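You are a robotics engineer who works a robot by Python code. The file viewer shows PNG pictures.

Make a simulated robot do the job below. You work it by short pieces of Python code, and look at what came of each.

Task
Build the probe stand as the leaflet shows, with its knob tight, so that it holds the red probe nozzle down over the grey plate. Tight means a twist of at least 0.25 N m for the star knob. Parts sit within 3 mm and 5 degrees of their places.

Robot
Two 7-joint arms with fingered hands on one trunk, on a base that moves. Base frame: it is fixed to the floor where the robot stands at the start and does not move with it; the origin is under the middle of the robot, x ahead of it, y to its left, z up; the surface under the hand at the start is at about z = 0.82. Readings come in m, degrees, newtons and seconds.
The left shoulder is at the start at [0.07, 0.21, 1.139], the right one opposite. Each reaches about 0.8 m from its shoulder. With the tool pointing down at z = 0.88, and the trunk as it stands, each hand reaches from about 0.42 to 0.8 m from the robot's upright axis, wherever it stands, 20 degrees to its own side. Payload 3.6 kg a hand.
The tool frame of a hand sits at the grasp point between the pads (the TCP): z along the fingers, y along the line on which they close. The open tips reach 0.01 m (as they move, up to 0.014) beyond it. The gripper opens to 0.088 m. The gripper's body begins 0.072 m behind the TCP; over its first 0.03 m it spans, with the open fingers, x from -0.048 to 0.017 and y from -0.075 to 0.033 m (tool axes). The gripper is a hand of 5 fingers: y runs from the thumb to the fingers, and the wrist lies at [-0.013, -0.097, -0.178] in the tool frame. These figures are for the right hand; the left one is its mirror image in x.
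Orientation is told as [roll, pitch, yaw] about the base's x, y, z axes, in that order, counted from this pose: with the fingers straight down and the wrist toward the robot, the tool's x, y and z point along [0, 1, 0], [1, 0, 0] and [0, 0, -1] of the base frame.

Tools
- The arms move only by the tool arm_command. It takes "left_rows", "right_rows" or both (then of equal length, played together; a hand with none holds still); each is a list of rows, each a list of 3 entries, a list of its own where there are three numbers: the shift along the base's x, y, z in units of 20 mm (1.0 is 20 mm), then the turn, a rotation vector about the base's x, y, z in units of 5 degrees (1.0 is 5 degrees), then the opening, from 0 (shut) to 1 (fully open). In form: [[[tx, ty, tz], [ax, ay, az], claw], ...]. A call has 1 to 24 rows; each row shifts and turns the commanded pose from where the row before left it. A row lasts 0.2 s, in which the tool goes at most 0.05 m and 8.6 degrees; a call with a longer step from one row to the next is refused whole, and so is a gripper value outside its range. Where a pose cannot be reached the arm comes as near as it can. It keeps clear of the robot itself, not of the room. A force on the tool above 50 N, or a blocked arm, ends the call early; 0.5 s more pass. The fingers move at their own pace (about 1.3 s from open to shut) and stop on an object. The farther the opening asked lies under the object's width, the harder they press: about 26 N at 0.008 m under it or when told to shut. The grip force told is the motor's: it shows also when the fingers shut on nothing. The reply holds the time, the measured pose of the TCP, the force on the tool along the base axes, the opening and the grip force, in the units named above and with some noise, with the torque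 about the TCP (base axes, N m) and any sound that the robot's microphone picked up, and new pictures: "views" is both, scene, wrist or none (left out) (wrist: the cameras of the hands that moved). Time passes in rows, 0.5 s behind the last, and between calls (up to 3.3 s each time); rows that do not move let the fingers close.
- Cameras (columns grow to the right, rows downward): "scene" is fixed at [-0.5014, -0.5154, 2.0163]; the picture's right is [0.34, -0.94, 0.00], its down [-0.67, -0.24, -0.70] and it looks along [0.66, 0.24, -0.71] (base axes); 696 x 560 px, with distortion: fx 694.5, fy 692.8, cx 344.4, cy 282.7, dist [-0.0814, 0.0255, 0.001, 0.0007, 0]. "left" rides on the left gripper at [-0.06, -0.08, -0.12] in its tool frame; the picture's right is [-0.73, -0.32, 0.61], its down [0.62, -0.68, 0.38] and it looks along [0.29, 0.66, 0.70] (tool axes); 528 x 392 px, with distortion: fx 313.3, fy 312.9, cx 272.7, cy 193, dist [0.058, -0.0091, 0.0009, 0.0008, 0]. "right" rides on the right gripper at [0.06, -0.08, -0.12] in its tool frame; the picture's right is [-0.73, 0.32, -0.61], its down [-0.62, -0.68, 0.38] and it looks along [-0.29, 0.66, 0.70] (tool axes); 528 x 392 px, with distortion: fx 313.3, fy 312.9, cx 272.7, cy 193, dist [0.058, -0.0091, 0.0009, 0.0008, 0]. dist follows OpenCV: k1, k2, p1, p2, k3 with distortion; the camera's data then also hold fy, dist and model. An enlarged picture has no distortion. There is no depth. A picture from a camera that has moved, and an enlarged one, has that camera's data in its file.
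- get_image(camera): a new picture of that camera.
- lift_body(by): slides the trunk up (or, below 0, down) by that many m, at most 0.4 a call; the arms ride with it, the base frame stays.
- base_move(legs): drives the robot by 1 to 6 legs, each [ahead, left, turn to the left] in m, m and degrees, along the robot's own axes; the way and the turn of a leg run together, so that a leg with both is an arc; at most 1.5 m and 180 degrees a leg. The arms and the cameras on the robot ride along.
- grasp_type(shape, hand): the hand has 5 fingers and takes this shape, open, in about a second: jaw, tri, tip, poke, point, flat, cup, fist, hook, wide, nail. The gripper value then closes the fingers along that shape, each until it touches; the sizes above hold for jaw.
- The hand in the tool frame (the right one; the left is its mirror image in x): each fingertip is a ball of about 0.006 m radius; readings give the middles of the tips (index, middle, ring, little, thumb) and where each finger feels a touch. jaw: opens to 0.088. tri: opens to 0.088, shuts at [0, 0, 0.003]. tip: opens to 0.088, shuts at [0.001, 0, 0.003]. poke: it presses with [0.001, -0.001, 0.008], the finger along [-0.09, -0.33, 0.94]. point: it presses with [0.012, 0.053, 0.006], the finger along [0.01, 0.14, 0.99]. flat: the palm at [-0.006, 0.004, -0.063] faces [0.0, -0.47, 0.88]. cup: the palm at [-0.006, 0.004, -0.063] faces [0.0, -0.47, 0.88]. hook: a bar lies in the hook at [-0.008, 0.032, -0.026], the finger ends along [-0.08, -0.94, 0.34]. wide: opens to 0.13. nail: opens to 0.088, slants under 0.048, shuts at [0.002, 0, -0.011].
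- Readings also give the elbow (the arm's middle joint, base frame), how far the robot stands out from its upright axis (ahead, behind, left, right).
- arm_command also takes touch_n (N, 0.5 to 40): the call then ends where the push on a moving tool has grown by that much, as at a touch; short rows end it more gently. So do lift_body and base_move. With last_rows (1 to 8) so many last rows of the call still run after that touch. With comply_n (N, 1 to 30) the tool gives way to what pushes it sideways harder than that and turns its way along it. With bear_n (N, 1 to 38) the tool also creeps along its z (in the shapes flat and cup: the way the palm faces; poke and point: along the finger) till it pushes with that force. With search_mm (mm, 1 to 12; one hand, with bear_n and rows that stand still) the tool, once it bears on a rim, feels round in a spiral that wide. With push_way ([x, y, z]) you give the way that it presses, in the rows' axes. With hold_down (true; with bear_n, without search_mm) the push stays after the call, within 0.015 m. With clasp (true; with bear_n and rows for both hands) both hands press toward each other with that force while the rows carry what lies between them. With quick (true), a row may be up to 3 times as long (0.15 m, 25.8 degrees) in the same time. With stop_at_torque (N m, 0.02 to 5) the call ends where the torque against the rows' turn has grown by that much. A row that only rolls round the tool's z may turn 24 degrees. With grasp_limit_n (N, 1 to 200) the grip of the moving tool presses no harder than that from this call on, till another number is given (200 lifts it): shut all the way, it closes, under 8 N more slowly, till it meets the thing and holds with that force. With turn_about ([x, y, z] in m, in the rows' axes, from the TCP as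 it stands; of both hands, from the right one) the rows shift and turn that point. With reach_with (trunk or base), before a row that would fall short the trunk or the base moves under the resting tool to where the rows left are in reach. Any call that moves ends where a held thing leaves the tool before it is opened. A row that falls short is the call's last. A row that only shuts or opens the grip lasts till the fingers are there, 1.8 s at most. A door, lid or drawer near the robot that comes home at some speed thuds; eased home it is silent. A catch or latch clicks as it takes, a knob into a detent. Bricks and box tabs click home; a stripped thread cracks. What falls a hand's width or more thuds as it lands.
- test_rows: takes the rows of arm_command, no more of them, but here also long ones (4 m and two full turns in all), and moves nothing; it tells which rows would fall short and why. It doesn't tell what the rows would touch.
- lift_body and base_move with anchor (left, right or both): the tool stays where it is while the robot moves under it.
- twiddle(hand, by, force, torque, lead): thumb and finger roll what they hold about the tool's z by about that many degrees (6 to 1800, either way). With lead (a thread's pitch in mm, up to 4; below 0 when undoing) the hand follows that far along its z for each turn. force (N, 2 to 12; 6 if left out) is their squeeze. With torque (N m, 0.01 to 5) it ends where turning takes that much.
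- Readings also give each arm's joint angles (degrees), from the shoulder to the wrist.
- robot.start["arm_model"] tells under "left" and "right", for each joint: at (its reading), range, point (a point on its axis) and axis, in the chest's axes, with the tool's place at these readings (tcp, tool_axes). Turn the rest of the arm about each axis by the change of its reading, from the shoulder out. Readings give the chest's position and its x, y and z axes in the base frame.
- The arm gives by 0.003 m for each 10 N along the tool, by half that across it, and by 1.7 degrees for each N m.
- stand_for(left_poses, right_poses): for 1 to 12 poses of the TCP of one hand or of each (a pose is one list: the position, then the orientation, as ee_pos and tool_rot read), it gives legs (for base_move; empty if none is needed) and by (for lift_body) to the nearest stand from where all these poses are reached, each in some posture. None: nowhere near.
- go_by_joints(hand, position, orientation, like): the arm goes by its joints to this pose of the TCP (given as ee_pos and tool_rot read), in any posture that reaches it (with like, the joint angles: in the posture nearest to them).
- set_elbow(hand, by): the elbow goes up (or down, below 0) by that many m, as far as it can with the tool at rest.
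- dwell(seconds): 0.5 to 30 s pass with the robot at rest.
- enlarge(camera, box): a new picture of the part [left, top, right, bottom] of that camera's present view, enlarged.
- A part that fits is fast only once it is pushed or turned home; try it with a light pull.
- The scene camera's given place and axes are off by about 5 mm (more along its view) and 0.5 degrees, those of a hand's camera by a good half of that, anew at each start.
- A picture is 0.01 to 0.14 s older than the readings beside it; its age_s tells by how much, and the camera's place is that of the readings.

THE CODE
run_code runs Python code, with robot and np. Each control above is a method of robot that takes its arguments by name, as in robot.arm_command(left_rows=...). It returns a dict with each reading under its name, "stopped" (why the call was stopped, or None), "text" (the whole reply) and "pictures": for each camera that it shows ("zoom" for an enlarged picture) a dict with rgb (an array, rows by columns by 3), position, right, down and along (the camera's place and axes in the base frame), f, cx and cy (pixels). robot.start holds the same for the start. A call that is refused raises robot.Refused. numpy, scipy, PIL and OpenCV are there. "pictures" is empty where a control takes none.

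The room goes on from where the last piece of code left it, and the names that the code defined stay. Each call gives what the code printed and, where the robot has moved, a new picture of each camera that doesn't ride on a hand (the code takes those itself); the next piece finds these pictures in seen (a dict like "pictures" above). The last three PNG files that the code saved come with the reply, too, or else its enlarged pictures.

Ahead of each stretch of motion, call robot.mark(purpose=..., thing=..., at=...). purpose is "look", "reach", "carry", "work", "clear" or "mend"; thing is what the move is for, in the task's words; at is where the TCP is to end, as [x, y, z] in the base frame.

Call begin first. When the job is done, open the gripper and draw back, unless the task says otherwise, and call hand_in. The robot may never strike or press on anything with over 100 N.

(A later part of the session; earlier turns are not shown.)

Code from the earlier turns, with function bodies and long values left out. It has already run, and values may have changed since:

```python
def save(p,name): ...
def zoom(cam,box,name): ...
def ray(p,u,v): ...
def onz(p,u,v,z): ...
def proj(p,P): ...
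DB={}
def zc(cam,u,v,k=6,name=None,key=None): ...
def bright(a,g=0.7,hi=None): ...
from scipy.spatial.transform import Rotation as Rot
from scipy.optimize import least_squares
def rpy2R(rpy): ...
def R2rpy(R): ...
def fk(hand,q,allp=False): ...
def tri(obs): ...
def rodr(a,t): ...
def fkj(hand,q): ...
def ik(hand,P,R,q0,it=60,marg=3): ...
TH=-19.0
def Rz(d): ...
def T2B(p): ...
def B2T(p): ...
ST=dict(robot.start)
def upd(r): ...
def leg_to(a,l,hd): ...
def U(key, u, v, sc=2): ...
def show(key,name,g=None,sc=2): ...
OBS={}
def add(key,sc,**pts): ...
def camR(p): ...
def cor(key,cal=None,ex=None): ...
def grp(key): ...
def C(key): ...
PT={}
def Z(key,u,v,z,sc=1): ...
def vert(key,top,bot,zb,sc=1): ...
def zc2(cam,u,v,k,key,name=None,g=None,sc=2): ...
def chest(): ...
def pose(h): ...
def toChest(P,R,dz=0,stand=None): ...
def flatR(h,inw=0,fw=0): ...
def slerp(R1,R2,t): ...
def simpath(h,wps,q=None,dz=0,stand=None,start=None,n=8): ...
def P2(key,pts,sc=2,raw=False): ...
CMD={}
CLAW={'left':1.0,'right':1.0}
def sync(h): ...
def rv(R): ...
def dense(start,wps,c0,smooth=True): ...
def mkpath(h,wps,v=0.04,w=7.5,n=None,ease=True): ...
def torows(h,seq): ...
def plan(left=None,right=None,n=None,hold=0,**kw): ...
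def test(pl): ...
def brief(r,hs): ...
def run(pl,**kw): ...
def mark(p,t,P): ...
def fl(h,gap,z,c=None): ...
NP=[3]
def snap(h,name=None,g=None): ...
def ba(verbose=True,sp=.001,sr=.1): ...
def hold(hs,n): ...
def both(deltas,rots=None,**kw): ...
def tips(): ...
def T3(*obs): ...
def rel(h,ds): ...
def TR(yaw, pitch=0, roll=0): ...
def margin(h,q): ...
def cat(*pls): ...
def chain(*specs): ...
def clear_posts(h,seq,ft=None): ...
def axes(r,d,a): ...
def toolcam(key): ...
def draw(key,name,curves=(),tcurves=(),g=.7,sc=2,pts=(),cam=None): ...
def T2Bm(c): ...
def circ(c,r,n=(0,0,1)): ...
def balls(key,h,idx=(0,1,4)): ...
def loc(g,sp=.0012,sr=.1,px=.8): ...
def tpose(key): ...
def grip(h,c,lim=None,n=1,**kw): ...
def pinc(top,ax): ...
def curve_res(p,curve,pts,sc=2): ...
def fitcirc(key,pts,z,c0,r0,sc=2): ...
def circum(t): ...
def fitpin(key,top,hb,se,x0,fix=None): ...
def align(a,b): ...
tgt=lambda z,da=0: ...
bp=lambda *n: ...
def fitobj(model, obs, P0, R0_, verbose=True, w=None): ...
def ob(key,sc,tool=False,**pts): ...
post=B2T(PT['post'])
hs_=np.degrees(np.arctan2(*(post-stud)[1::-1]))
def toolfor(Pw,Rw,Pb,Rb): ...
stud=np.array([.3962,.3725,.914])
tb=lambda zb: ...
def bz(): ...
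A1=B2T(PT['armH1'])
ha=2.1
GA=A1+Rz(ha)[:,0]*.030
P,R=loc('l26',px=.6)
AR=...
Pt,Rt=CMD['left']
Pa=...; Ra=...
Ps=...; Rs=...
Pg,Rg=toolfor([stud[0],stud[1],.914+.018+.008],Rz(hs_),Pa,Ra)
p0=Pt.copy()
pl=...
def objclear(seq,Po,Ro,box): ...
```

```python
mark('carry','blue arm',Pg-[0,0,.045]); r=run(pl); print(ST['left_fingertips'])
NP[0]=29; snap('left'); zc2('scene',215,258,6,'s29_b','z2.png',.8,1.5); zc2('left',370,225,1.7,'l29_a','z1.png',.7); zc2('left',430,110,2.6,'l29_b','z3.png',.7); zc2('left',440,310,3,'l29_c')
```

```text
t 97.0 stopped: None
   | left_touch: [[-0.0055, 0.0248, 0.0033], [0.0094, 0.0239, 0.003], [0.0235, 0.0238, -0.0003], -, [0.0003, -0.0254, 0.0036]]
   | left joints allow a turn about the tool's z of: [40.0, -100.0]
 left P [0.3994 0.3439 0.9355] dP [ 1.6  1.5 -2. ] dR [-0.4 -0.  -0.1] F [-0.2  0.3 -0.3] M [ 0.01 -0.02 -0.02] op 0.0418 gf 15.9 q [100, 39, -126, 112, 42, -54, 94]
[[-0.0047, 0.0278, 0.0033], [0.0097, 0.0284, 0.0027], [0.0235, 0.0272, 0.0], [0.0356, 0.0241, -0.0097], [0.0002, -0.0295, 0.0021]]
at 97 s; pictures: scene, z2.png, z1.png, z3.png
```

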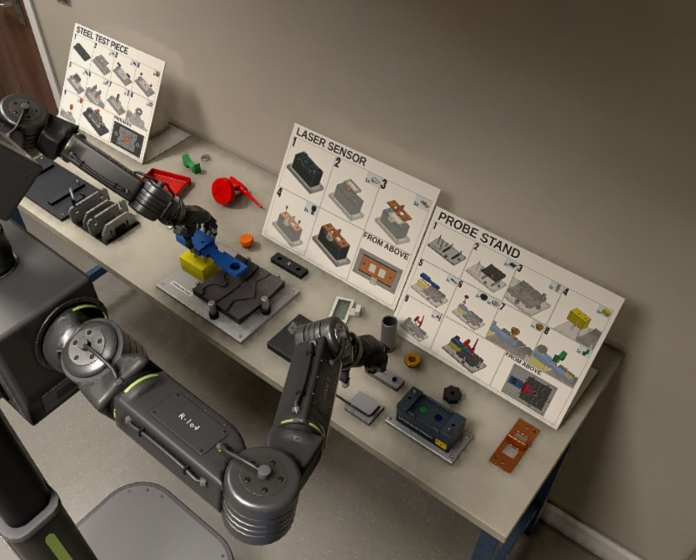

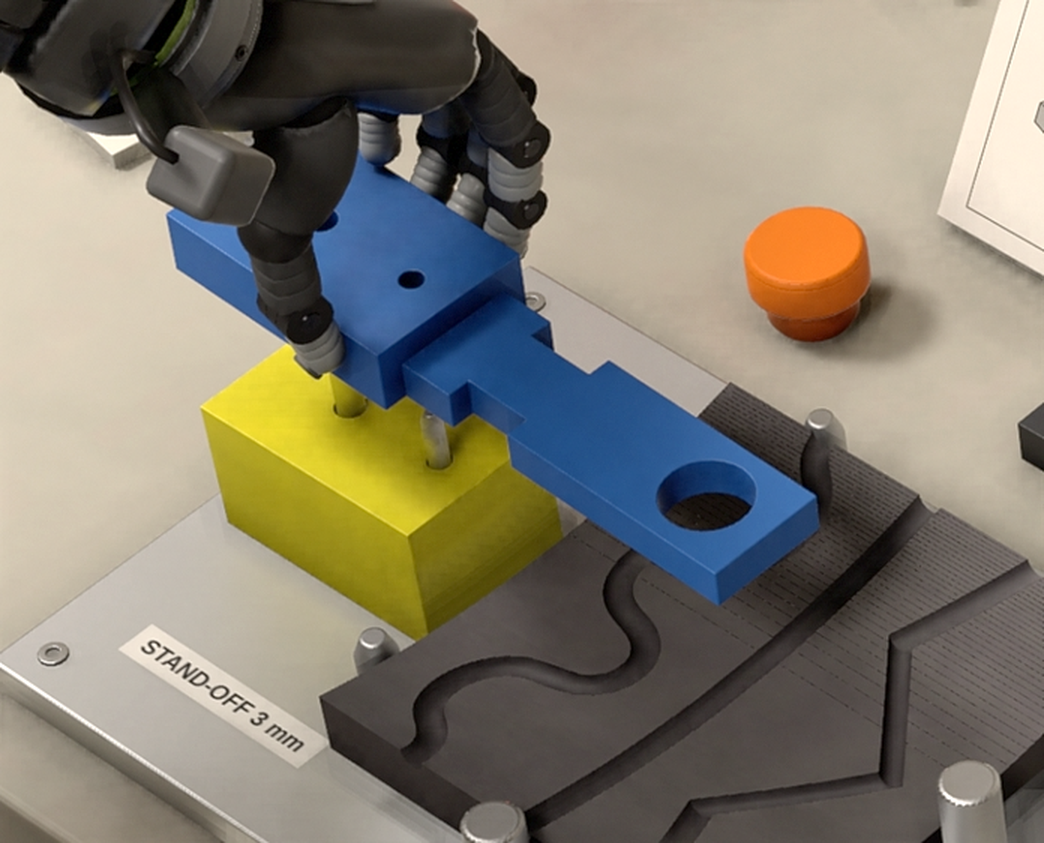

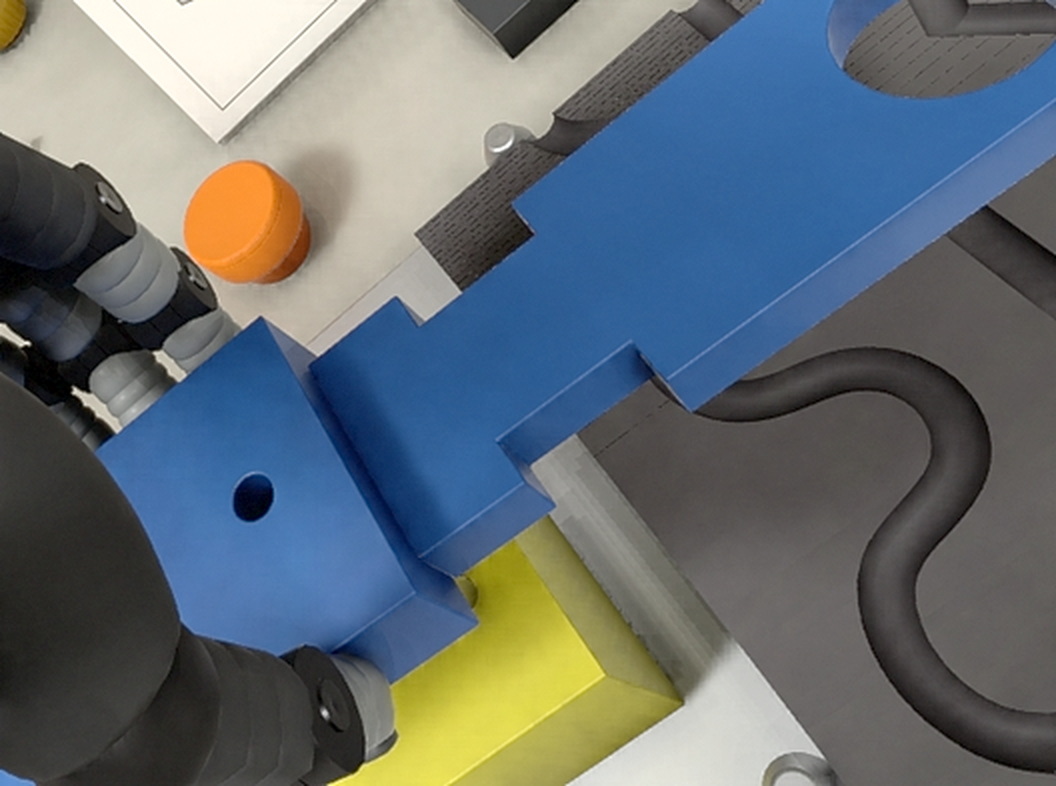

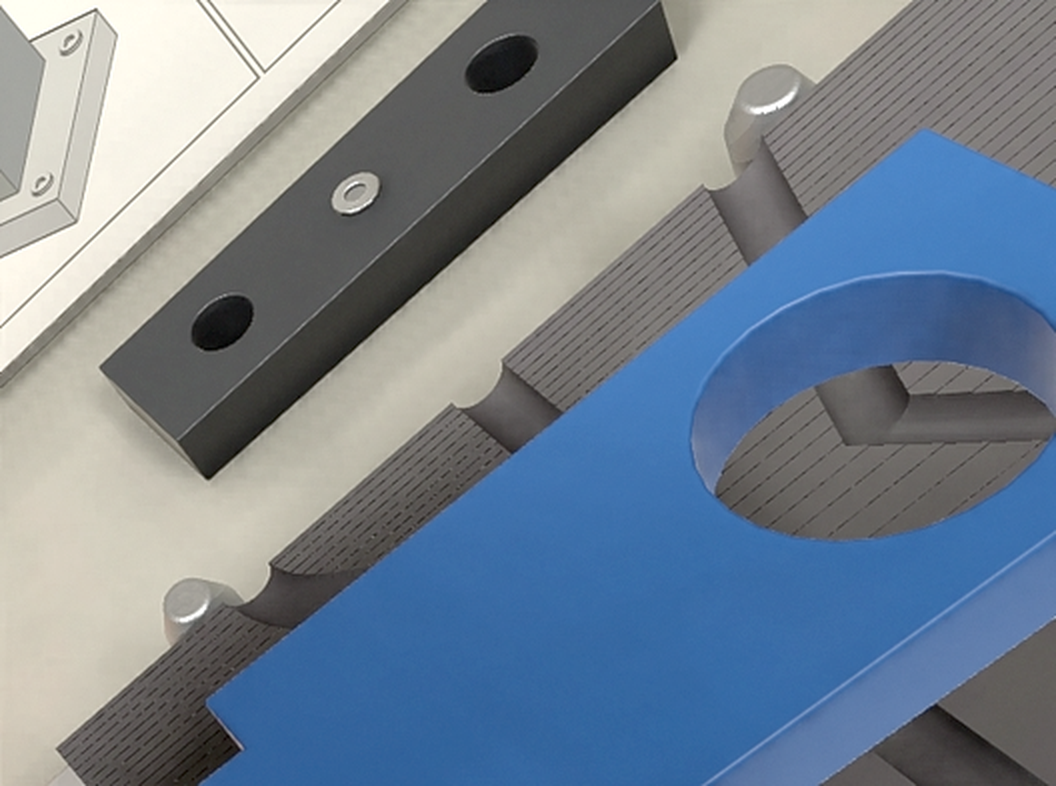

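```python
show('l29_c','z1.png',.8)
add('l29_a',2,lfBL=(222,109)); add('l29_b',2,pB1=(187,599),pB2=(768,90),hs=(355,193),hNL=(180,440),lfM=(261,77))
P,R=loc('l29'); print('tool',P,CMD['left'][0],rv(R@CMD['left'][1].T))
def armmodel(x):
    w1,x1,x0,t,d,w2,n1,n2,w3,xe,ye,h2=x
    return dict(H1=[0,0,0],H2=[h2,0,0],hFL=[x1,w1,0],hFR=[x1,-w1,0],hNL=[x0,w1,0],hNR=[x0,-w1,0],hFRb=[x1,-w1,-t],hNRb=[x0,-w1,-t],hNLb=[x0,w1,-t],
     nNL=[n1,w2,-d],nNR=[n1,-w2,-d],nFL=[n2,w2,-d],nFR=[n2,-w2,-d],nFRb=[n2,-w2,-t],nNRb=[n1,-w2,-t],iNL=[n1,w3,-d],iNR=[n1,-w3,-d],iFL=[n2,w3,-d],iFR=[n2,-w3,-d],eL=[xe,w2,-d],eR=[xe,-w2,-d],eRb=[xe,-w2,-t],eLb=[xe,w2,-t],eye=[ye,0,-d])
o1t=ob('l28_a',2,True,H2=(300,487),hFL=(304,318),hFR=(451,573),hFRb=(514,600),nNL=(430,295),nNR=(551,468),nFL=(536,205),nFR=(682,370),nFRb=(707,394),iNL=(452,323),iNR=(526,429),iFL=(558,232),iFR=(650,331),nNRb=(583,487))
o1s=ob('s28_b',1.5,H1=(333,490),H2=(451,396),hFL=(413,315),hNL=(136,536),hNR=(309,630),hNRb=(329,695),hNLb=(157,599),eL=(813,61),eR=(932,122),eRb=(939,161),eye=(805,143))
o2l=ob('l29_a',2,H2=(253,496),hFL=(262,316),hFR=(415,591),hFRb=(478,620),nNL=(396,296),nNR=(524,480),nFL=(512,203),nFR=(666,380),nFRb=(692,411),iNL=(419,326),iNR=(497,440),iFL=(534,234),iFR=(632,341),nNRb=(555,508))+ob('l29_b',2,eL=(925,127))
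o2s=ob('s29_b',1.5,H2=(411,279),hFL=(519,255),hFR=(378,355),hFRb=(386,408),hNR=(166,214),hNRb=(177,268),nNL=(549,322),nNR=(449,396),nNRb=(453,425),nFL=(609,361),nFR=(508,436),nFRb=(512,468),eL=(817,498),eR=(717,574),eRb=(720,604),eLb=(819,529),eye=(706,495))
sets=[(o1t,Pa,Ra),(o1s,np.array([.326,.455,.841]),Rz(4.5)),(o2l+o2s,P+R@Pa,R@Ra)]
x0=np.array([.0245,.048,-.0313,.018,.0085,.0178,.066,.087,.012,.1605,.14,.034])
def f(x):
    m=armmodel(x[:12]); r=[(x[:12]-x0)/.002,[(x[11]-.0338)/.0001]]
    for i,(o,P0,R0_) in enumerate(sets):
        e=x[12+6*i:18+6*i]; Rw=Rot.from_rotvec(e[3:]).as_matrix()@R0_
        r+= [proj(cam,fr(P0+e[:3]+Rw@np.array(m[n])))[0]-((np.array([u,v])+.5)/sc-.5) for cam,fr,n,u,v,sc in o]+[e[:3]/.003]
    return np.concatenate(r)
s=least_squares(f,np.r_[x0,np.zeros(18)],x_scale=1e-3); print(s.x[:12],np.abs(s.fun).max(),s.cost); AR=armmodel(s.x[:12]); ARx=s.x[:12]
for o in (o2l,o2s,o2l+o2s):
    Pw,Rw=fitobj(AR,o,P+R@Pa,R@Ra); t_=ARx[3]; print(Pw,rv(Rw@Rz(hs_).T),'bottom holes - posts',((Pw+Rw@[0,0,-t_]-stud)*1000).round(1),((Pw+Rw@[.0338,0,-t_]-post)*1000).round(1))
```

```text
l29 shift [ 1.4  0.  -0.5] [-0.04 -0.04 -0.11] {'pB1': 0.2, 'pB2': 0.9, 'hs': 0.4, 'lfBL': 0.7, 'lfM': 0.7, 'hNL': 0.9}
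tool [0.4014 0.3432 0.937 ] [0.3978 0.3424 0.9375] [-0.281  -0.1413 -0.1183]
[ 0.0246  0.0476 -0.0316  0.0193  0.008   0.0177  0.065   0.0863  0.0109  0.1603  0.1393  0.0338] 1.7818572725516901 20.035574174253437
res [0.4 0.3 0.3 0.9 0.2 0.6 0.3 0.4 1.2 0.8 0.4 1.8 0.  1.4 0.1]
[0.3994 0.3725 0.9413] [ 2.4734  0.5532 -0.5315] bottom holes - posts [3.1 0.8 8.1] [ 2.9  0.9 25.5]
res [0.9 0.1 0.4 0.7 0.1 0.7 0.6 0.5 1.  0.6 1.1 1.6 0.5 0.3 0.8 0.4 0.7]
[0.4001 0.3742 0.94  ] [ 2.8409  0.5542 -0.2589] bottom holes - posts [3.7 2.7 6.8] [ 3.7  2.8 24. ]
res [0.7 0.5 0.3 1.5 0.1 0.9 0.4 0.3 0.8 0.9 0.6 1.8 0.3 1.1 0.3 1.  0.6 0.1 0.7 0.6 0.5 1.  0.8 1.  0.4 1.3 1.8 0.6 0.3 0.7 0.7 0.8]
[0.3991 0.3724 0.9419] [ 2.6529  0.5964 -0.4053] bottom holes - posts [2.7 0.8 8.6] [ 2.6  0.9 26. ]
at 97 s; pictures: z1.png
```

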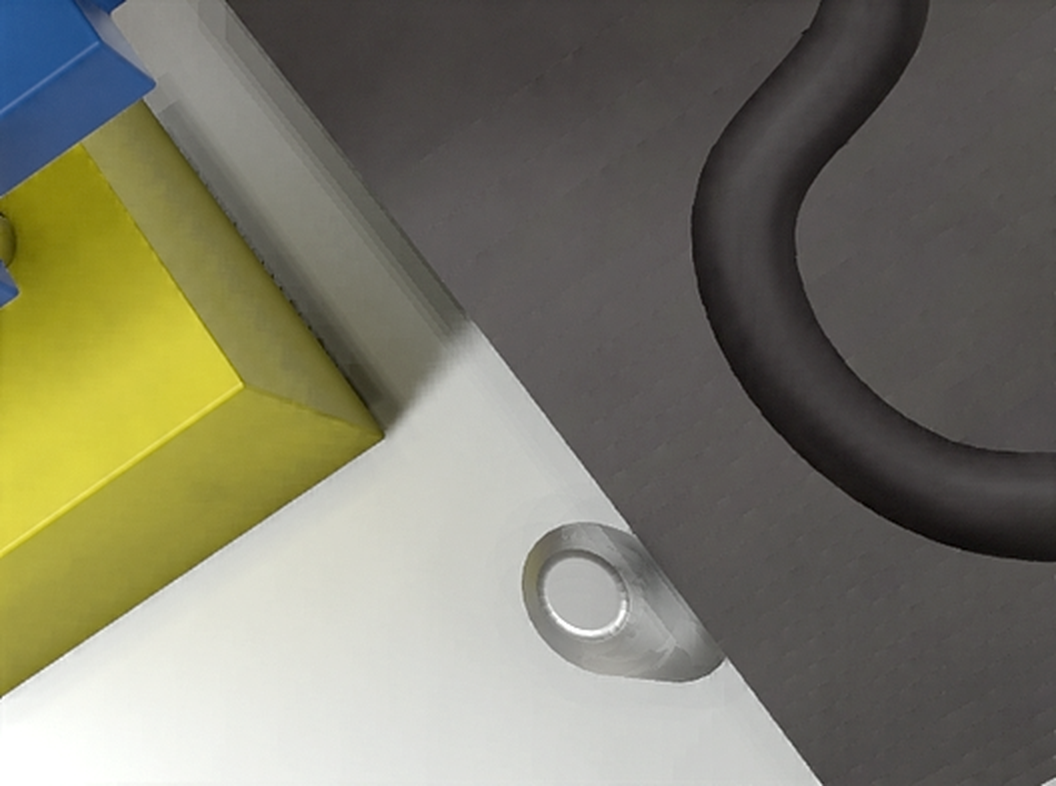

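```python
add('l29_c',2,pL1=(584,594)); P,R=loc('l29')
o2l=[(C('l29_a') if cam['f']==DB['l29_a']['f'] else C('l29_b'),)+tuple(rest) for cam,*rest in o2l]
Pw,Rw=fitobj(AR,o2l+o2s,P+R@Pa,R@Ra); print(Pw,rv(Rw@Rz(hs_).T))
Pa,Ra=R.T@(Pw-P),R.T@Rw; CMD['left']=(P,R); t_=ARx[3]
tb=lambda zb:toolfor([stud[0],stud[1],zb+t_],Rz(hs_),Pa,Ra)
def bz(): P_,R_=pose('left'); return P_+R_@(Pa+Ra@[0,0,-t_])
r=run(plan(left=[tb(.918)],n=2,ease=False))
r=run(plan(left=[tb(.874)],n=11,ease=False),touch_n=3); print(bz())
zc2('scene',215,258,6,'s30_b','z2.png',.8,1.5); zc2('left',350,245,1.6,'l30_a','z1.png',.8)
```

```text
l29 shift [ 1.2  0.3 -0.2] [-0.03 -0.03 -0.17] {'pL1': 0.3, 'pB1': 0.3, 'pB2': 1.0, 'hs': 0.4, 'lfBL': 0.9, 'lfM': 0.6, 'hNL': 1.0}
res [0.7 0.1 0.5 0.9 0.3 0.9 0.3 0.3 1.  0.6 0.4 1.9 0.3 1.6 0.9 0.8 0.5 0.2 0.6 0.6 0.5 0.8 0.8 0.8 0.7 1.4 1.9 1.  0.9 0.8 0.7 0.3]
[0.3992 0.3726 0.9417] [ 2.5911  0.3854 -0.501 ]
t 98.0 stopped: None
   | left_touch: [[-0.0051, 0.0246, 0.0031], [0.0099, 0.0246, 0.0037], [0.0224, 0.024, -0.0003], -, [0.0001, -0.0253, 0.0026]]
   | left joints allow a turn about the tool's z of: [40.0, -110.0]
 left P [0.3976 0.3424 0.9336] dP [-1.  -0.7 -0.6] dR [-0.   0.5  0.3] F [ 0.1 -0.5 -0.8] M [ 0.   -0.04 -0.03] op 0.0421 gf 16.2 q [99, 41, -125, 112, 41, -52, 95]
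t 100.1 stopped: stopped in row 8 (left hand): the force on the tool changed by as much as was asked; the commanded pose now lies on the row's line, as far along as the tool got
   | left_touch: [[-0.0043, 0.0252, 0.0027], [0.0101, 0.0239, 0.0026], [0.0228, 0.0241, 0.0009], -, [0.0006, -0.0242, 0.0033]]
   | left joints allow a turn about the tool's z of: [40.0, -120.0]
   | stopped in row 8 (left hand): the force on the tool changed by as much as was asked; the commanded pose now lies on the row's line, as far along as the tool got
 left P [0.397  0.3431 0.9093] dP [-1.5 -0.1 19.1] dR [0.2 0.5 0.3] F [ 0.   0.5 -1.2] M [-0.    0.03  0.01] op 0.0421 gf 15.7 q [95, 40, -125, 110, 37, -52, 97]
[0.3944 0.3725 0.8932]
at 100 s; pictures: scene, z2.png, z1.png
```

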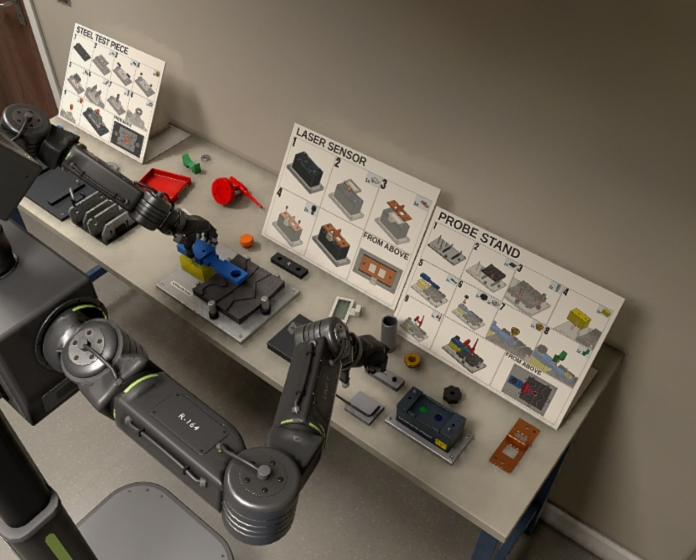

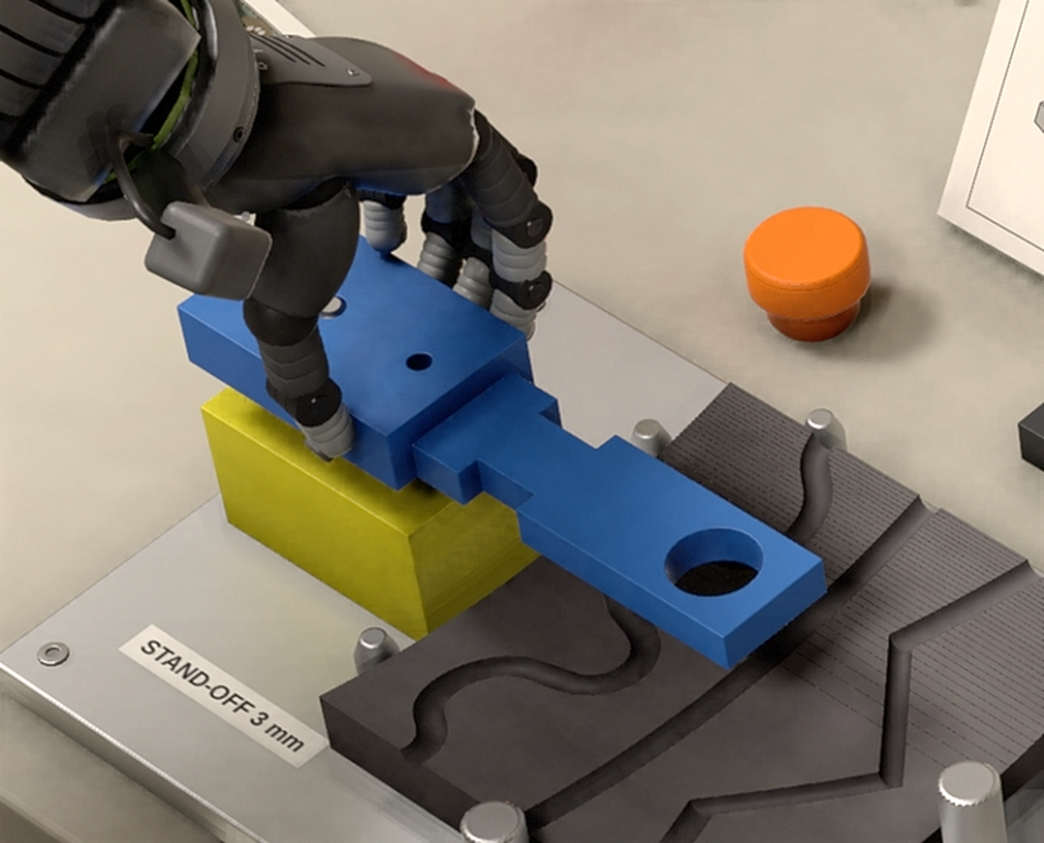

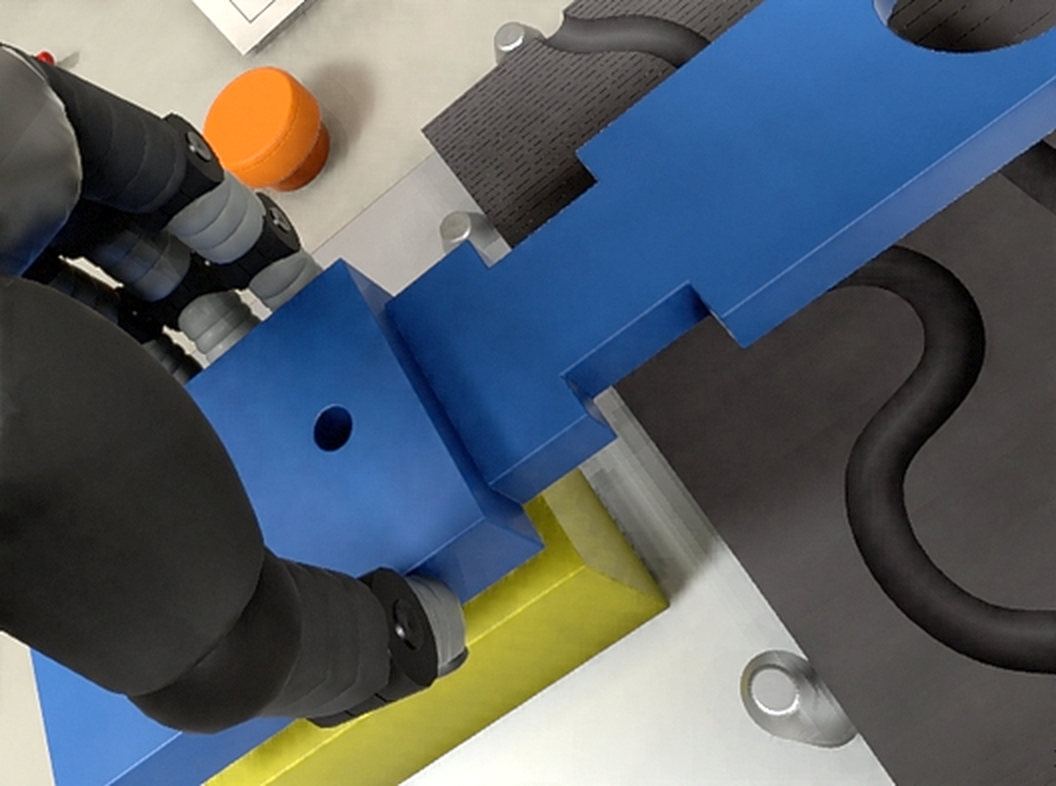

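```python
add('l30_a',2,pB1=(510,37),pL2=(456,228),pL1=(775,690)); P,R=loc('l30'); print(P,pose('left')[0])
ol=ob('l30_a',2,H2=(333,427),hFL=(341,258),hFR=(486,517),hFRb=(545,548),nNL=(469,240),nNR=(590,413),nFL=(576,152),nFR=(721,319),nFRb=(744,348),iNL=(490,268),iNR=(564,374),iFL=(597,181),iFR=(690,283),nNRb=(617,438))
os_=ob('s30_b',1.5,H2=(419,361),hFL=(526,338),hFR=(386,437),hFRb=(395,490),hNR=(177,305),hNRb=(188,358),nNL=(556,399),nNR=(459,473),nNRb=(463,503),nFL=(615,435),nFR=(517,510),nFRb=(521,541),eL=(823,560),eR=(724,637),eRb=(728,668),eLb=(826,591),eye=(714,561))
for o in (ol,os_,ol+os_):
    Pw,Rw=fitobj(AR,o,P+R@Pa,R@Ra); print(Pw,rv(Rw@Rz(hs_).T),'top H1-stud',((Pw-stud)*1000).round(1),'bottom',((Pw+Rw@[0,0,-t_]-stud)*1000).round(1),((Pw+Rw@[.0338,0,-t_]-post)*1000).round(1))
```

```text
l30 shift [ 1.  -0.1  1.2] [-0.01 -0.03 -0.08] {'pL1': 0.7, 'pL2': 0.7, 'pB1': 0.4}
[0.3984 0.3431 0.9106] [0.397  0.3431 0.9093]
res [0.6 0.1 0.2 0.8 0.7 0.6 0.7 0.6 0.2 1.1 1.1 1.9 0.4 0.7]
[0.3958 0.3724 0.9142] [0.3372 0.5188 0.3253] top H1-stud [-0.4 -0.1  0.2] bottom [ -0.6   0.  -19.1] [-0.2  0.1 -0.4]
res [0.8 2.  1.3 1.2 0.4 1.  0.8 0.8 0.8 0.2 1.2 0.6 0.6 0.2 0.6 0.7 0.6]
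[0.3972 0.3746 0.9111] [0.2014 1.1933 0.4292] top H1-stud [ 1.   2.1 -2.9] bottom [  0.6   2.1 -22.1] [ 1.   2.2 -3.3]
res [1.1 0.8 0.1 0.6 0.4 0.7 1.3 0.4 0.2 1.1 1.3 2.2 0.1 0.7 0.4 2.8 1.5 1.7 0.2 0.7 0.8 0.9 0.7 0.7 1.3 1.  0.3 0.2 0.7 0.5 0.3]
[0.3959 0.3725 0.9136] [0.1109 0.7894 0.2652] top H1-stud [-0.3 -0.  -0.4] bottom [ -0.5   0.  -19.6] [-0.2  0.1 -0.8]
at 100 s; pictures: none, as the robot has not moved
```

```python
Pa,Ra=R.T@(Pw-P),R.T@Rw; CMD['left']=(P,R)
tb=lambda zb:toolfor([stud[0]+.0003,stud[1],zb+t_],Rz(hs_),Pa,Ra)
r=run(plan(left=[tb(.893),tb(.873)],n=8,ease=False),touch_n=7); print(bz())
zc2('scene',215,258,6,'s31_b','z2.png',.8,1.5); zc2('left',350,245,1.6,'l31_a','z1.png',.8)
```

```text
t 102.5 stopped: stopped in row 8 (left hand): the force on the tool changed by as much as was asked; the commanded pose now lies on the row's line, as far along as the tool got
   | left_touch: [[-0.0053, 0.0238, 0.003], [0.0099, 0.0242, 0.0032], [0.0224, 0.0244, 0.0012], -, [0.0, -0.0244, 0.003]]
   | left joints allow a turn about the tool's z of: [40.0, -120.0]
   | stopped in row 8 (left hand): the force on the tool changed by as much as was asked; the commanded pose now lies on the row's line, as far along as the tool got
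 left P [0.3986 0.3422 0.8936] dP [-0.3 -0.9  4.3] dR [-0.2  0.1 -0.1] F [-0.5  1.4  1.6] M [-0.    0.07 -0.02] op 0.0421 gf 16.2 q [92, 40, -124, 108, 33, -51, 98]
[0.3962 0.3716 0.8772]
at 103 s; pictures: scene, z2.png, z1.png
```

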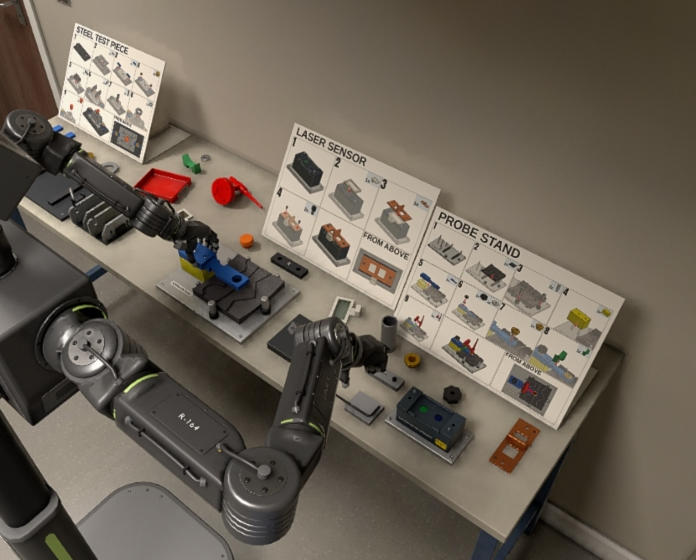

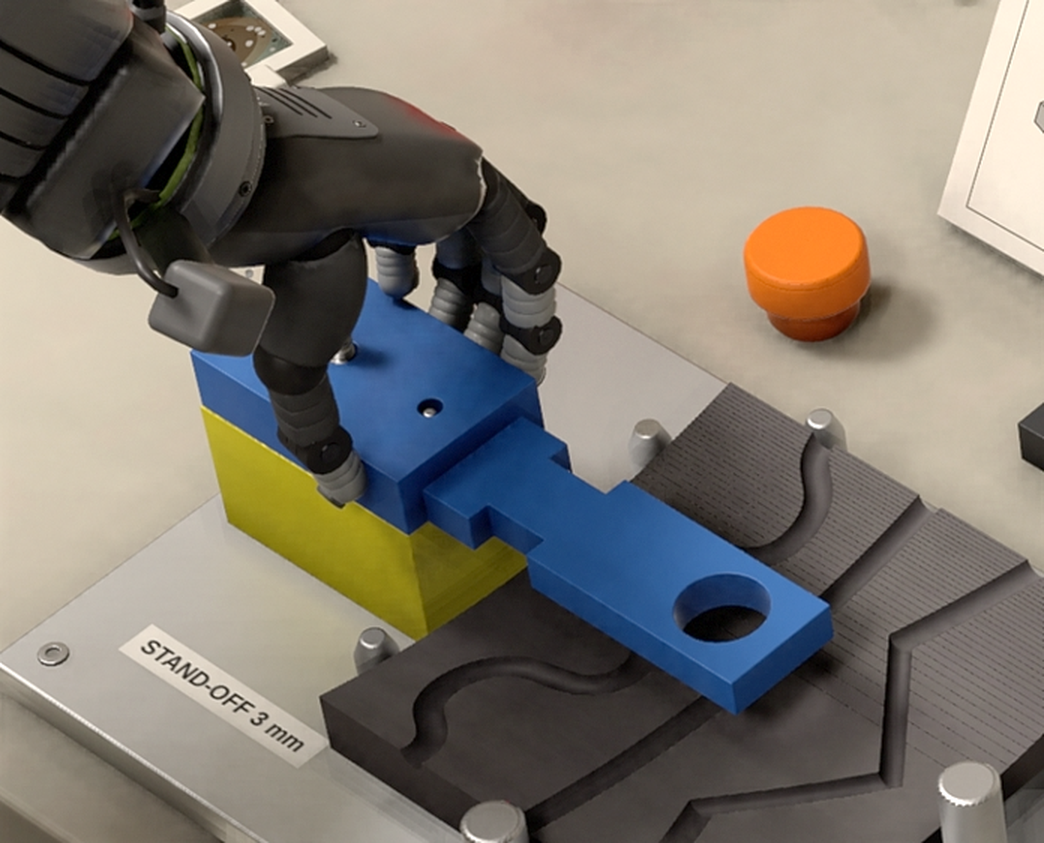

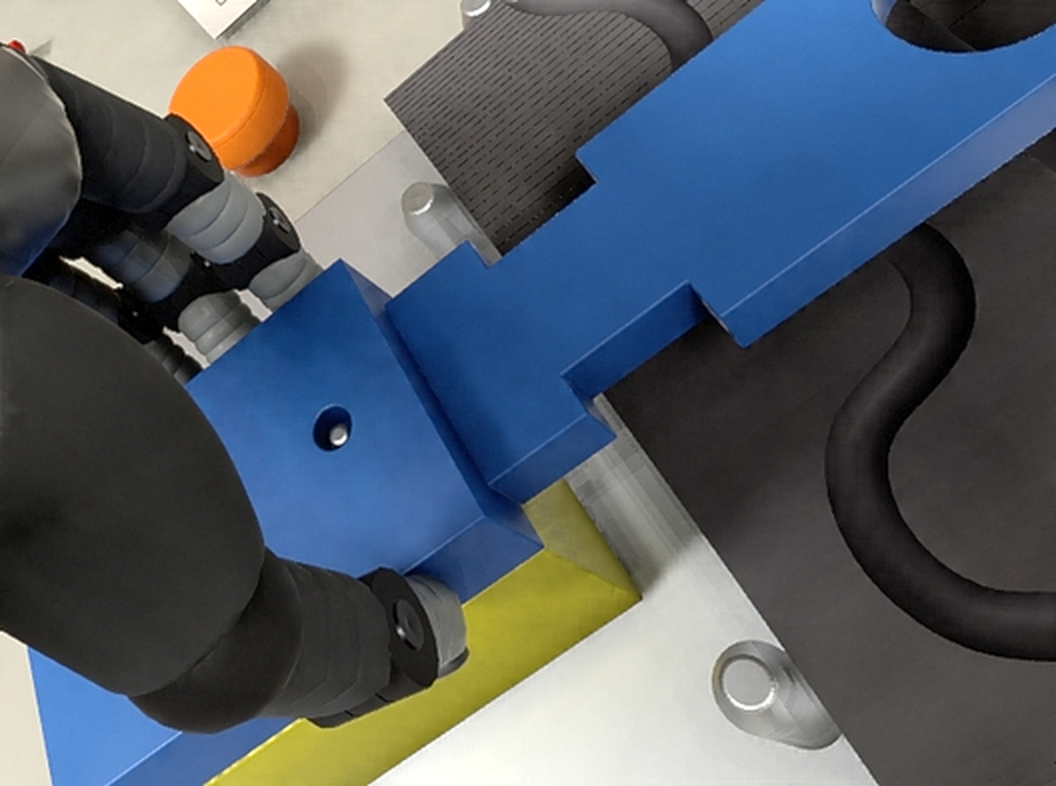

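```python
mark('clear','blue arm',CMD['left'][0]+[0,0,.06])
r=grip('left',.72)
add('l9_saddle',2,washer=(608,209),sdFR=(610,314),sdNR=(556,442),sdFL=(284,364),sdNL=(230,482),sdNRb=(694,600),sdFRb=(746,474),sdNLb=(373,629))
for n in ('washer','sdFR','sdNR','sdFL','sdNL','sdNRb','sdFRb','sdNLb','knob','bushY'):
    X,res=tri([(C(k),*uv) for k,uv in OBS[n].items()]); PT[n]=X; print(n,B2T(X),[float(x) for x in res])
for z in (.1,.2,.3): print('bar',z,Z('S1',100,270,z),Z('S1',70,288,z))
print('steel leaflet',Z('S1',143,163,.823),Z('S1',165,62,1.09),'base front',Z('S1',235,545,.2),Z('S1',140,484,.2), 'leg',Z('S1',40,265,.4))
zc2('scene',70,270,5,'s32_leg','z1.png',.7,1.2)
print('wall',Z('s2_saddle',1040,375,.823,1.5))
```

```text
t 103.7 stopped: None
   | left_mean force: [-0.1, -0.14, 0.43]
   | right_mean force: [-0.18, 0.07, 0.08]
   | left joints allow a turn about the tool's z of: [40.0, -120.0]
 left P [0.397  0.3417 0.8929] dP [-1.6 -0.6 -0.7] dR [ 0.1 -0.1 -0.1] F [-0.4 -0.1 -0.3] M [ 0.03  0.02 -0.01] op 0.0652 gf 0.0 q [91, 40, -124, 109, 33, -51, 98]
[[-0.0055, 0.0372, 0.0041], [0.0093, 0.0373, 0.0041], [0.0234, 0.0379, 0.0002], [0.0358, 0.0391, -0.0129], [-0.0012, -0.0392, 0.0034]]
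washer [0.7306 0.708  0.8275] [0.2, 0.1, 0.2]
sdFR [0.6798 0.6715 0.8537] [0.3, 0.1, 0.4]
sdNR [0.6605 0.6744 0.8534] [0.1, 0.1, 0.1]
sdFL [0.6882 0.7324 0.854 ] [0.1, 0.1, 0.1]
sdNL [0.6692 0.7352 0.8537] [0.2, 0.0, 0.2]
sdNRb [0.6604 0.6739 0.8216] [0.1, 0.3, 0.3]
sdFRb [0.6789 0.6704 0.8225] [0.1, 0.1, 0.1]
sdNLb [0.6688 0.7346 0.8214] [0.2, 0.2, 0.3]
knob [ 0.4671 -0.3067  0.845 ] [0.3, 0.3]
bushY [ 0.4906 -0.1903  0.8399] [0.2, 0.2]
bar 0.1 [0.5854 1.3128 0.1   ] [0.4497 1.3243 0.1   ]
bar 0.2 [0.5387 1.2102 0.2   ] [0.4101 1.2211 0.2   ]
bar 0.3 [0.4919 1.1076 0.3   ] [0.3705 1.1179 0.3   ]
steel leaflet [0.602  0.8358 0.823 ] [0.7388 0.8253 1.09  ] base front [0.1094 0.0666 0.2   ] [0.0645 0.4061 0.2   ] leg [0.3307 1.1869 0.4   ]
wall [0.7926 0.6349 0.823 ]
at 104 s; pictures: scene, z1.png
```

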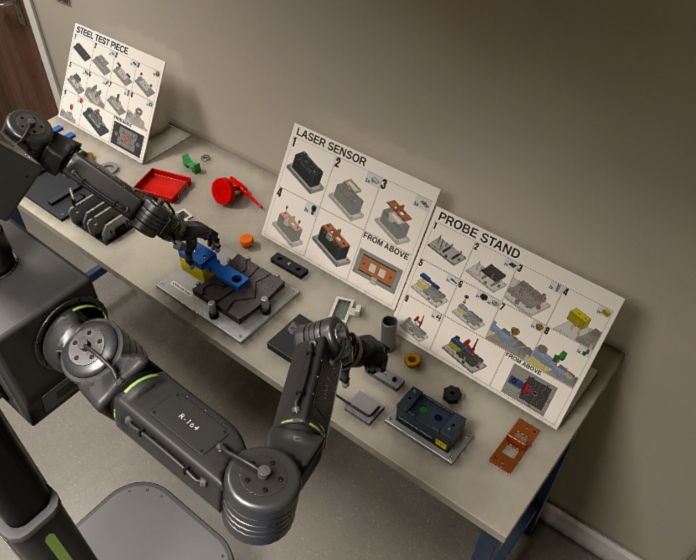

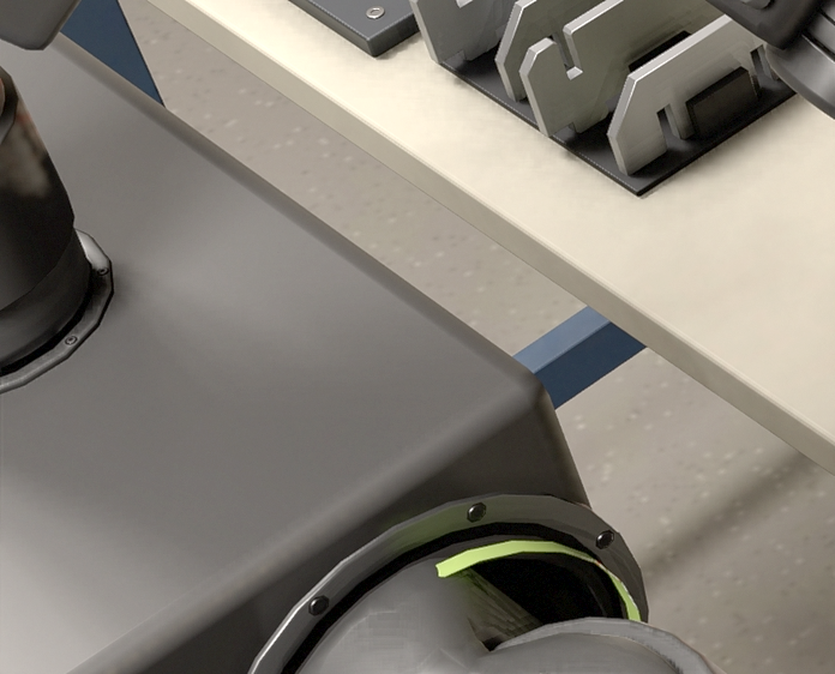

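```python
sync('left'); p0=CMD['left'][0].copy()
W=B2T(PT['washer'])
simpath('left',[([W[0],W[1],.87],TR(20)),([W[0],W[1],.818],TR(20))],stand=(.08,.43,0),start=(np.array([.70,.705,.95]),TR(20)))
pl=plan(left=[(p0+[0,0,.035],None),(p0+[.02,.04,.06],TR(5)),([.49,.475,.95],TR(20))],v=.035)
print(clear_posts('left',pl['left'])[0].min())
r=run(pl)
mark('reach','washer',[W[0],W[1],.82])
upd(robot.grasp_type(shape='nail',hand='left')); CLAW['left']=1; print(ST['left_fingertips'],ST['left_opening'])
zc2('scene',215,258,6,'s32_b','z2.png',.8,1.5)
def drive(a,l,hd=0,**kw):
    r=upd(robot.base_move(legs=[leg_to(a,l,hd)],**kw))
    for h in ('left','right'): sync(h)
    brief(r,['left','right']); x,y,h=r['robot x, y, heading']; print('robot',B2T([x,y,0]),h-TH); return r
r=drive(.08,.43)
NP[0]=33; snap('left','z1.png')
```

```text
left [0.731 0.708 0.87 ] err 0.1 0.0 [  88.   34. -126.   70.   55.  -40.   86.]
left [0.731 0.708 0.818] err 0.2 0.2 [  81.   30. -126.   62.   53.  -36.   88.]
0.04
t 105.8 stopped: None
   | left joints allow a turn about the tool's z of: [30.0, -80.0]
 left P [0.4909 0.4778 0.9491] dP [ 0.9  2.8 -0.9] dR [ 0.1 -0.2 -0.1] F [-0.3 -0.9 -0.7] M [ 0.01 -0.02  0.01] op 0.0652 gf 0.1 q [100, 44, -125, 90, 55, -51, 86]
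[[-0.0002, 0.0484, 0.002], [0.0082, -0.003, -0.0365], [0.0211, -0.0061, -0.0452], [0.0301, -0.0081, -0.0467], [0.0001, -0.0502, 0.0008]] 0.0752
t 110.1 stopped: None
 left P [0.7021 0.7029 0.9498] dP [0. 0. 0.] dR [0. 0. 0.] F [ 0.1 -1.  -0.3] M [-0.03  0.01 -0.03] op 0.0815 gf 0.1 q [100, 44, -125, 90, 55, -51, 86]
 right P [0.5073 0.0263 1.0001] dP [0. 0. 0.] dR [0. 0. 0.] F [-0.4  0.1 -0.7] M [ 0.01  0.   -0.01] op 0.0622 gf 0.1 q [111, 97, -121, 126, 54, -56, 51]
robot [0.0801 0.4276 0.    ] 0.10000000000000142
at 110 s; pictures: scene, z2.png, z1.png
```

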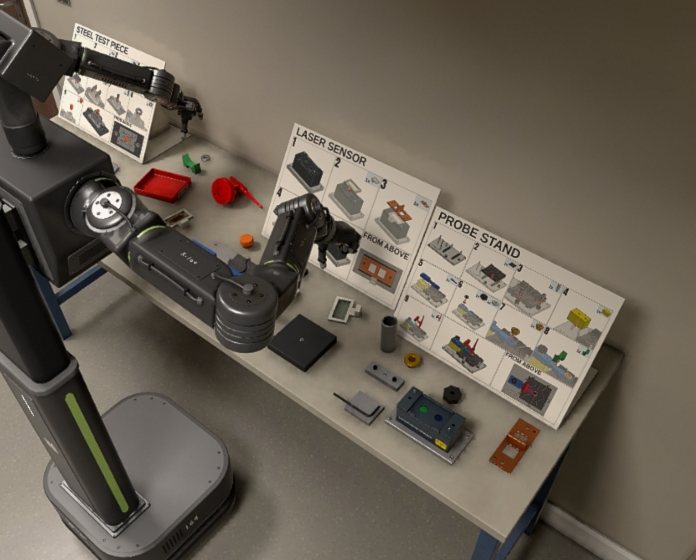

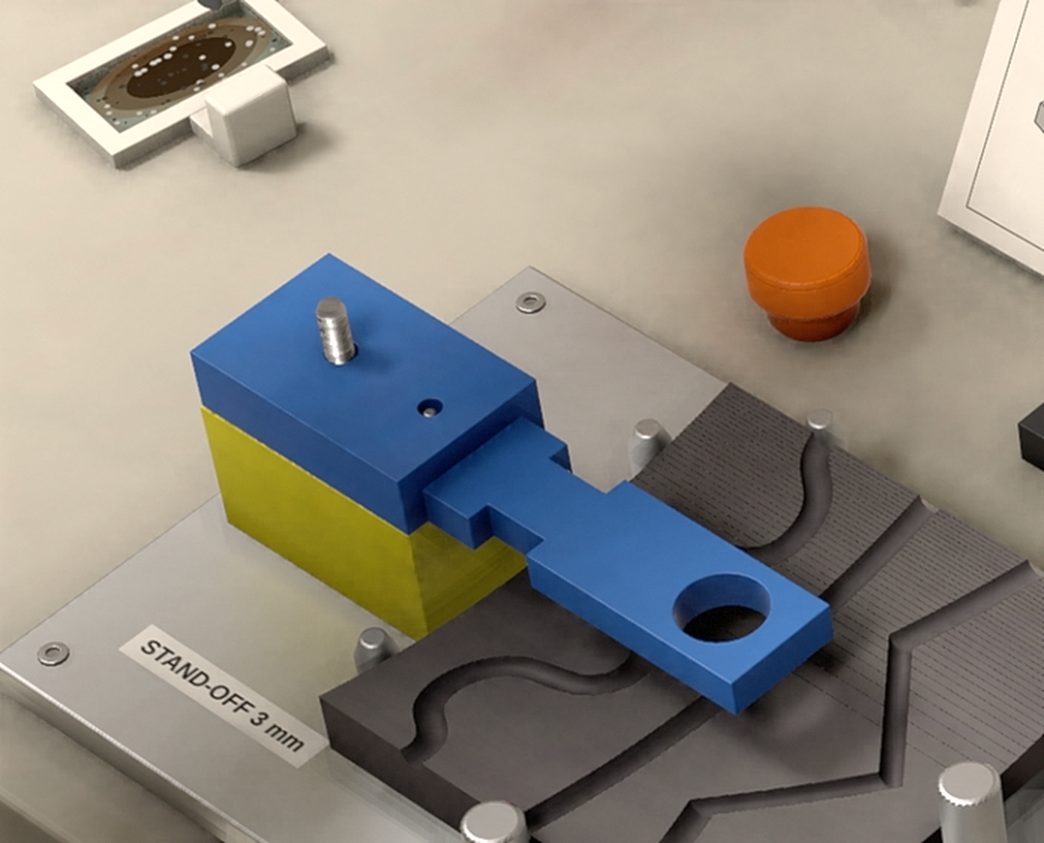

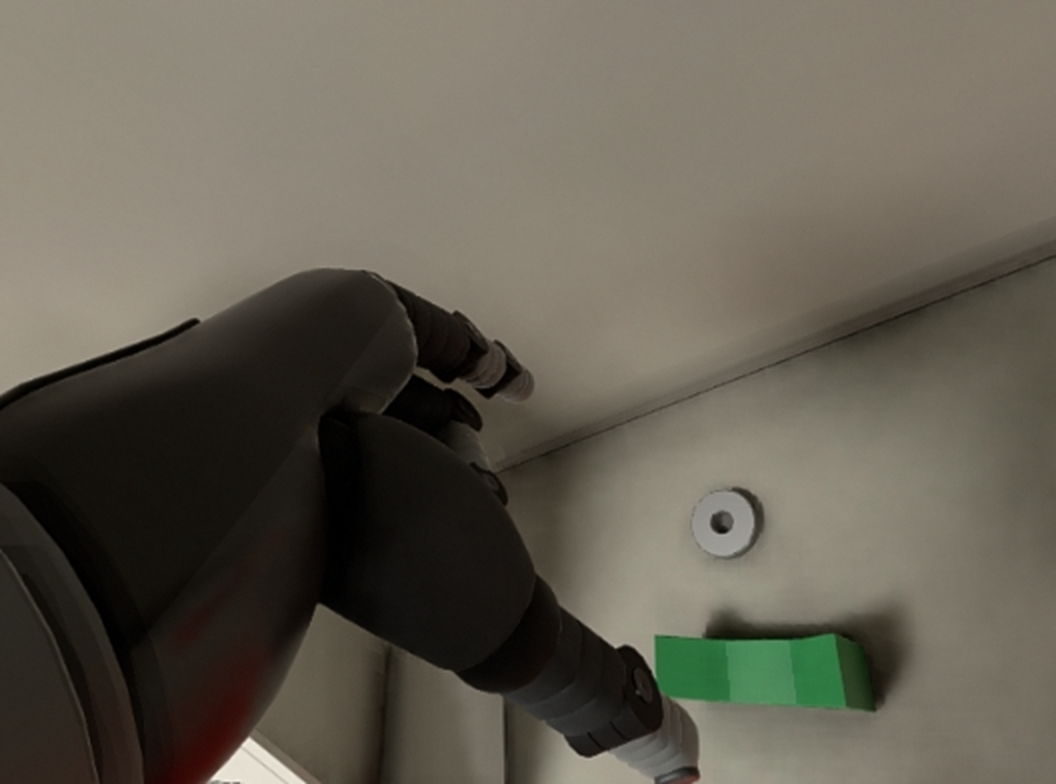

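```python
zc2('left',380,300,3,'l33_a','z3.png',.8)
print('table back edge',Z('l33_full',1050,257,.822,2),Z('l33_full',505,468,.822,2),'washer',Z('l33_full',722,522,.8275,2))
CLAW['left']=.44
r=run(plan(left=[([W[0]-.004,W[1],.89],TR(20)),([W[0],W[1],.845],TR(20))],v=.025,hold=1)); print(ST['left_fingertips']); tips()
zc2('left',300,240,2,'l34_a','z1.png',.7); zc2('scene',200,155,10,'s34_a','z2.png',.7,1.5)
```

```text
table back edge [0.7981 0.5733 0.822 ] [0.7969 0.8286 0.822 ] washer [0.7327 0.7085 0.8275]
t 114.6 stopped: None
   | left joints allow a turn about the tool's z of: [20.0, -60.0]
 left P [0.7303 0.7072 0.8454] dP [-0.3 -0.8  0.4] dR [-0.1  0.1  0.1] F [0.2 0.3 0.1] M [ 0.02 -0.    0.01] op 0.04 gf 0.1 q [82, 35, -120, 68, 50, -41, 85]
[[-0.0007, 0.0251, -0.0114], [0.008, -0.0027, -0.0395], [0.0213, -0.0061, -0.0448], [0.0314, -0.0075, -0.0523], [-0.0014, -0.0255, -0.0115]]
left tips [[0.7542, 0.7152, 0.8568], [0.7251, 0.7139, 0.8849], [0.7173, 0.7252, 0.8902], [0.7126, 0.7342, 0.8977], [0.7069, 0.6972, 0.8569]]
right tips [[0.5453, 0.0263, 0.9965], [0.5429, 0.013, 0.9967], [0.498, 0.0065, 1.0459], [0.4955, -0.0027, 1.0518], [0.4706, 0.033, 0.9964]]
at 115 s; pictures: scene, z3.png, z1.png, z2.png
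```

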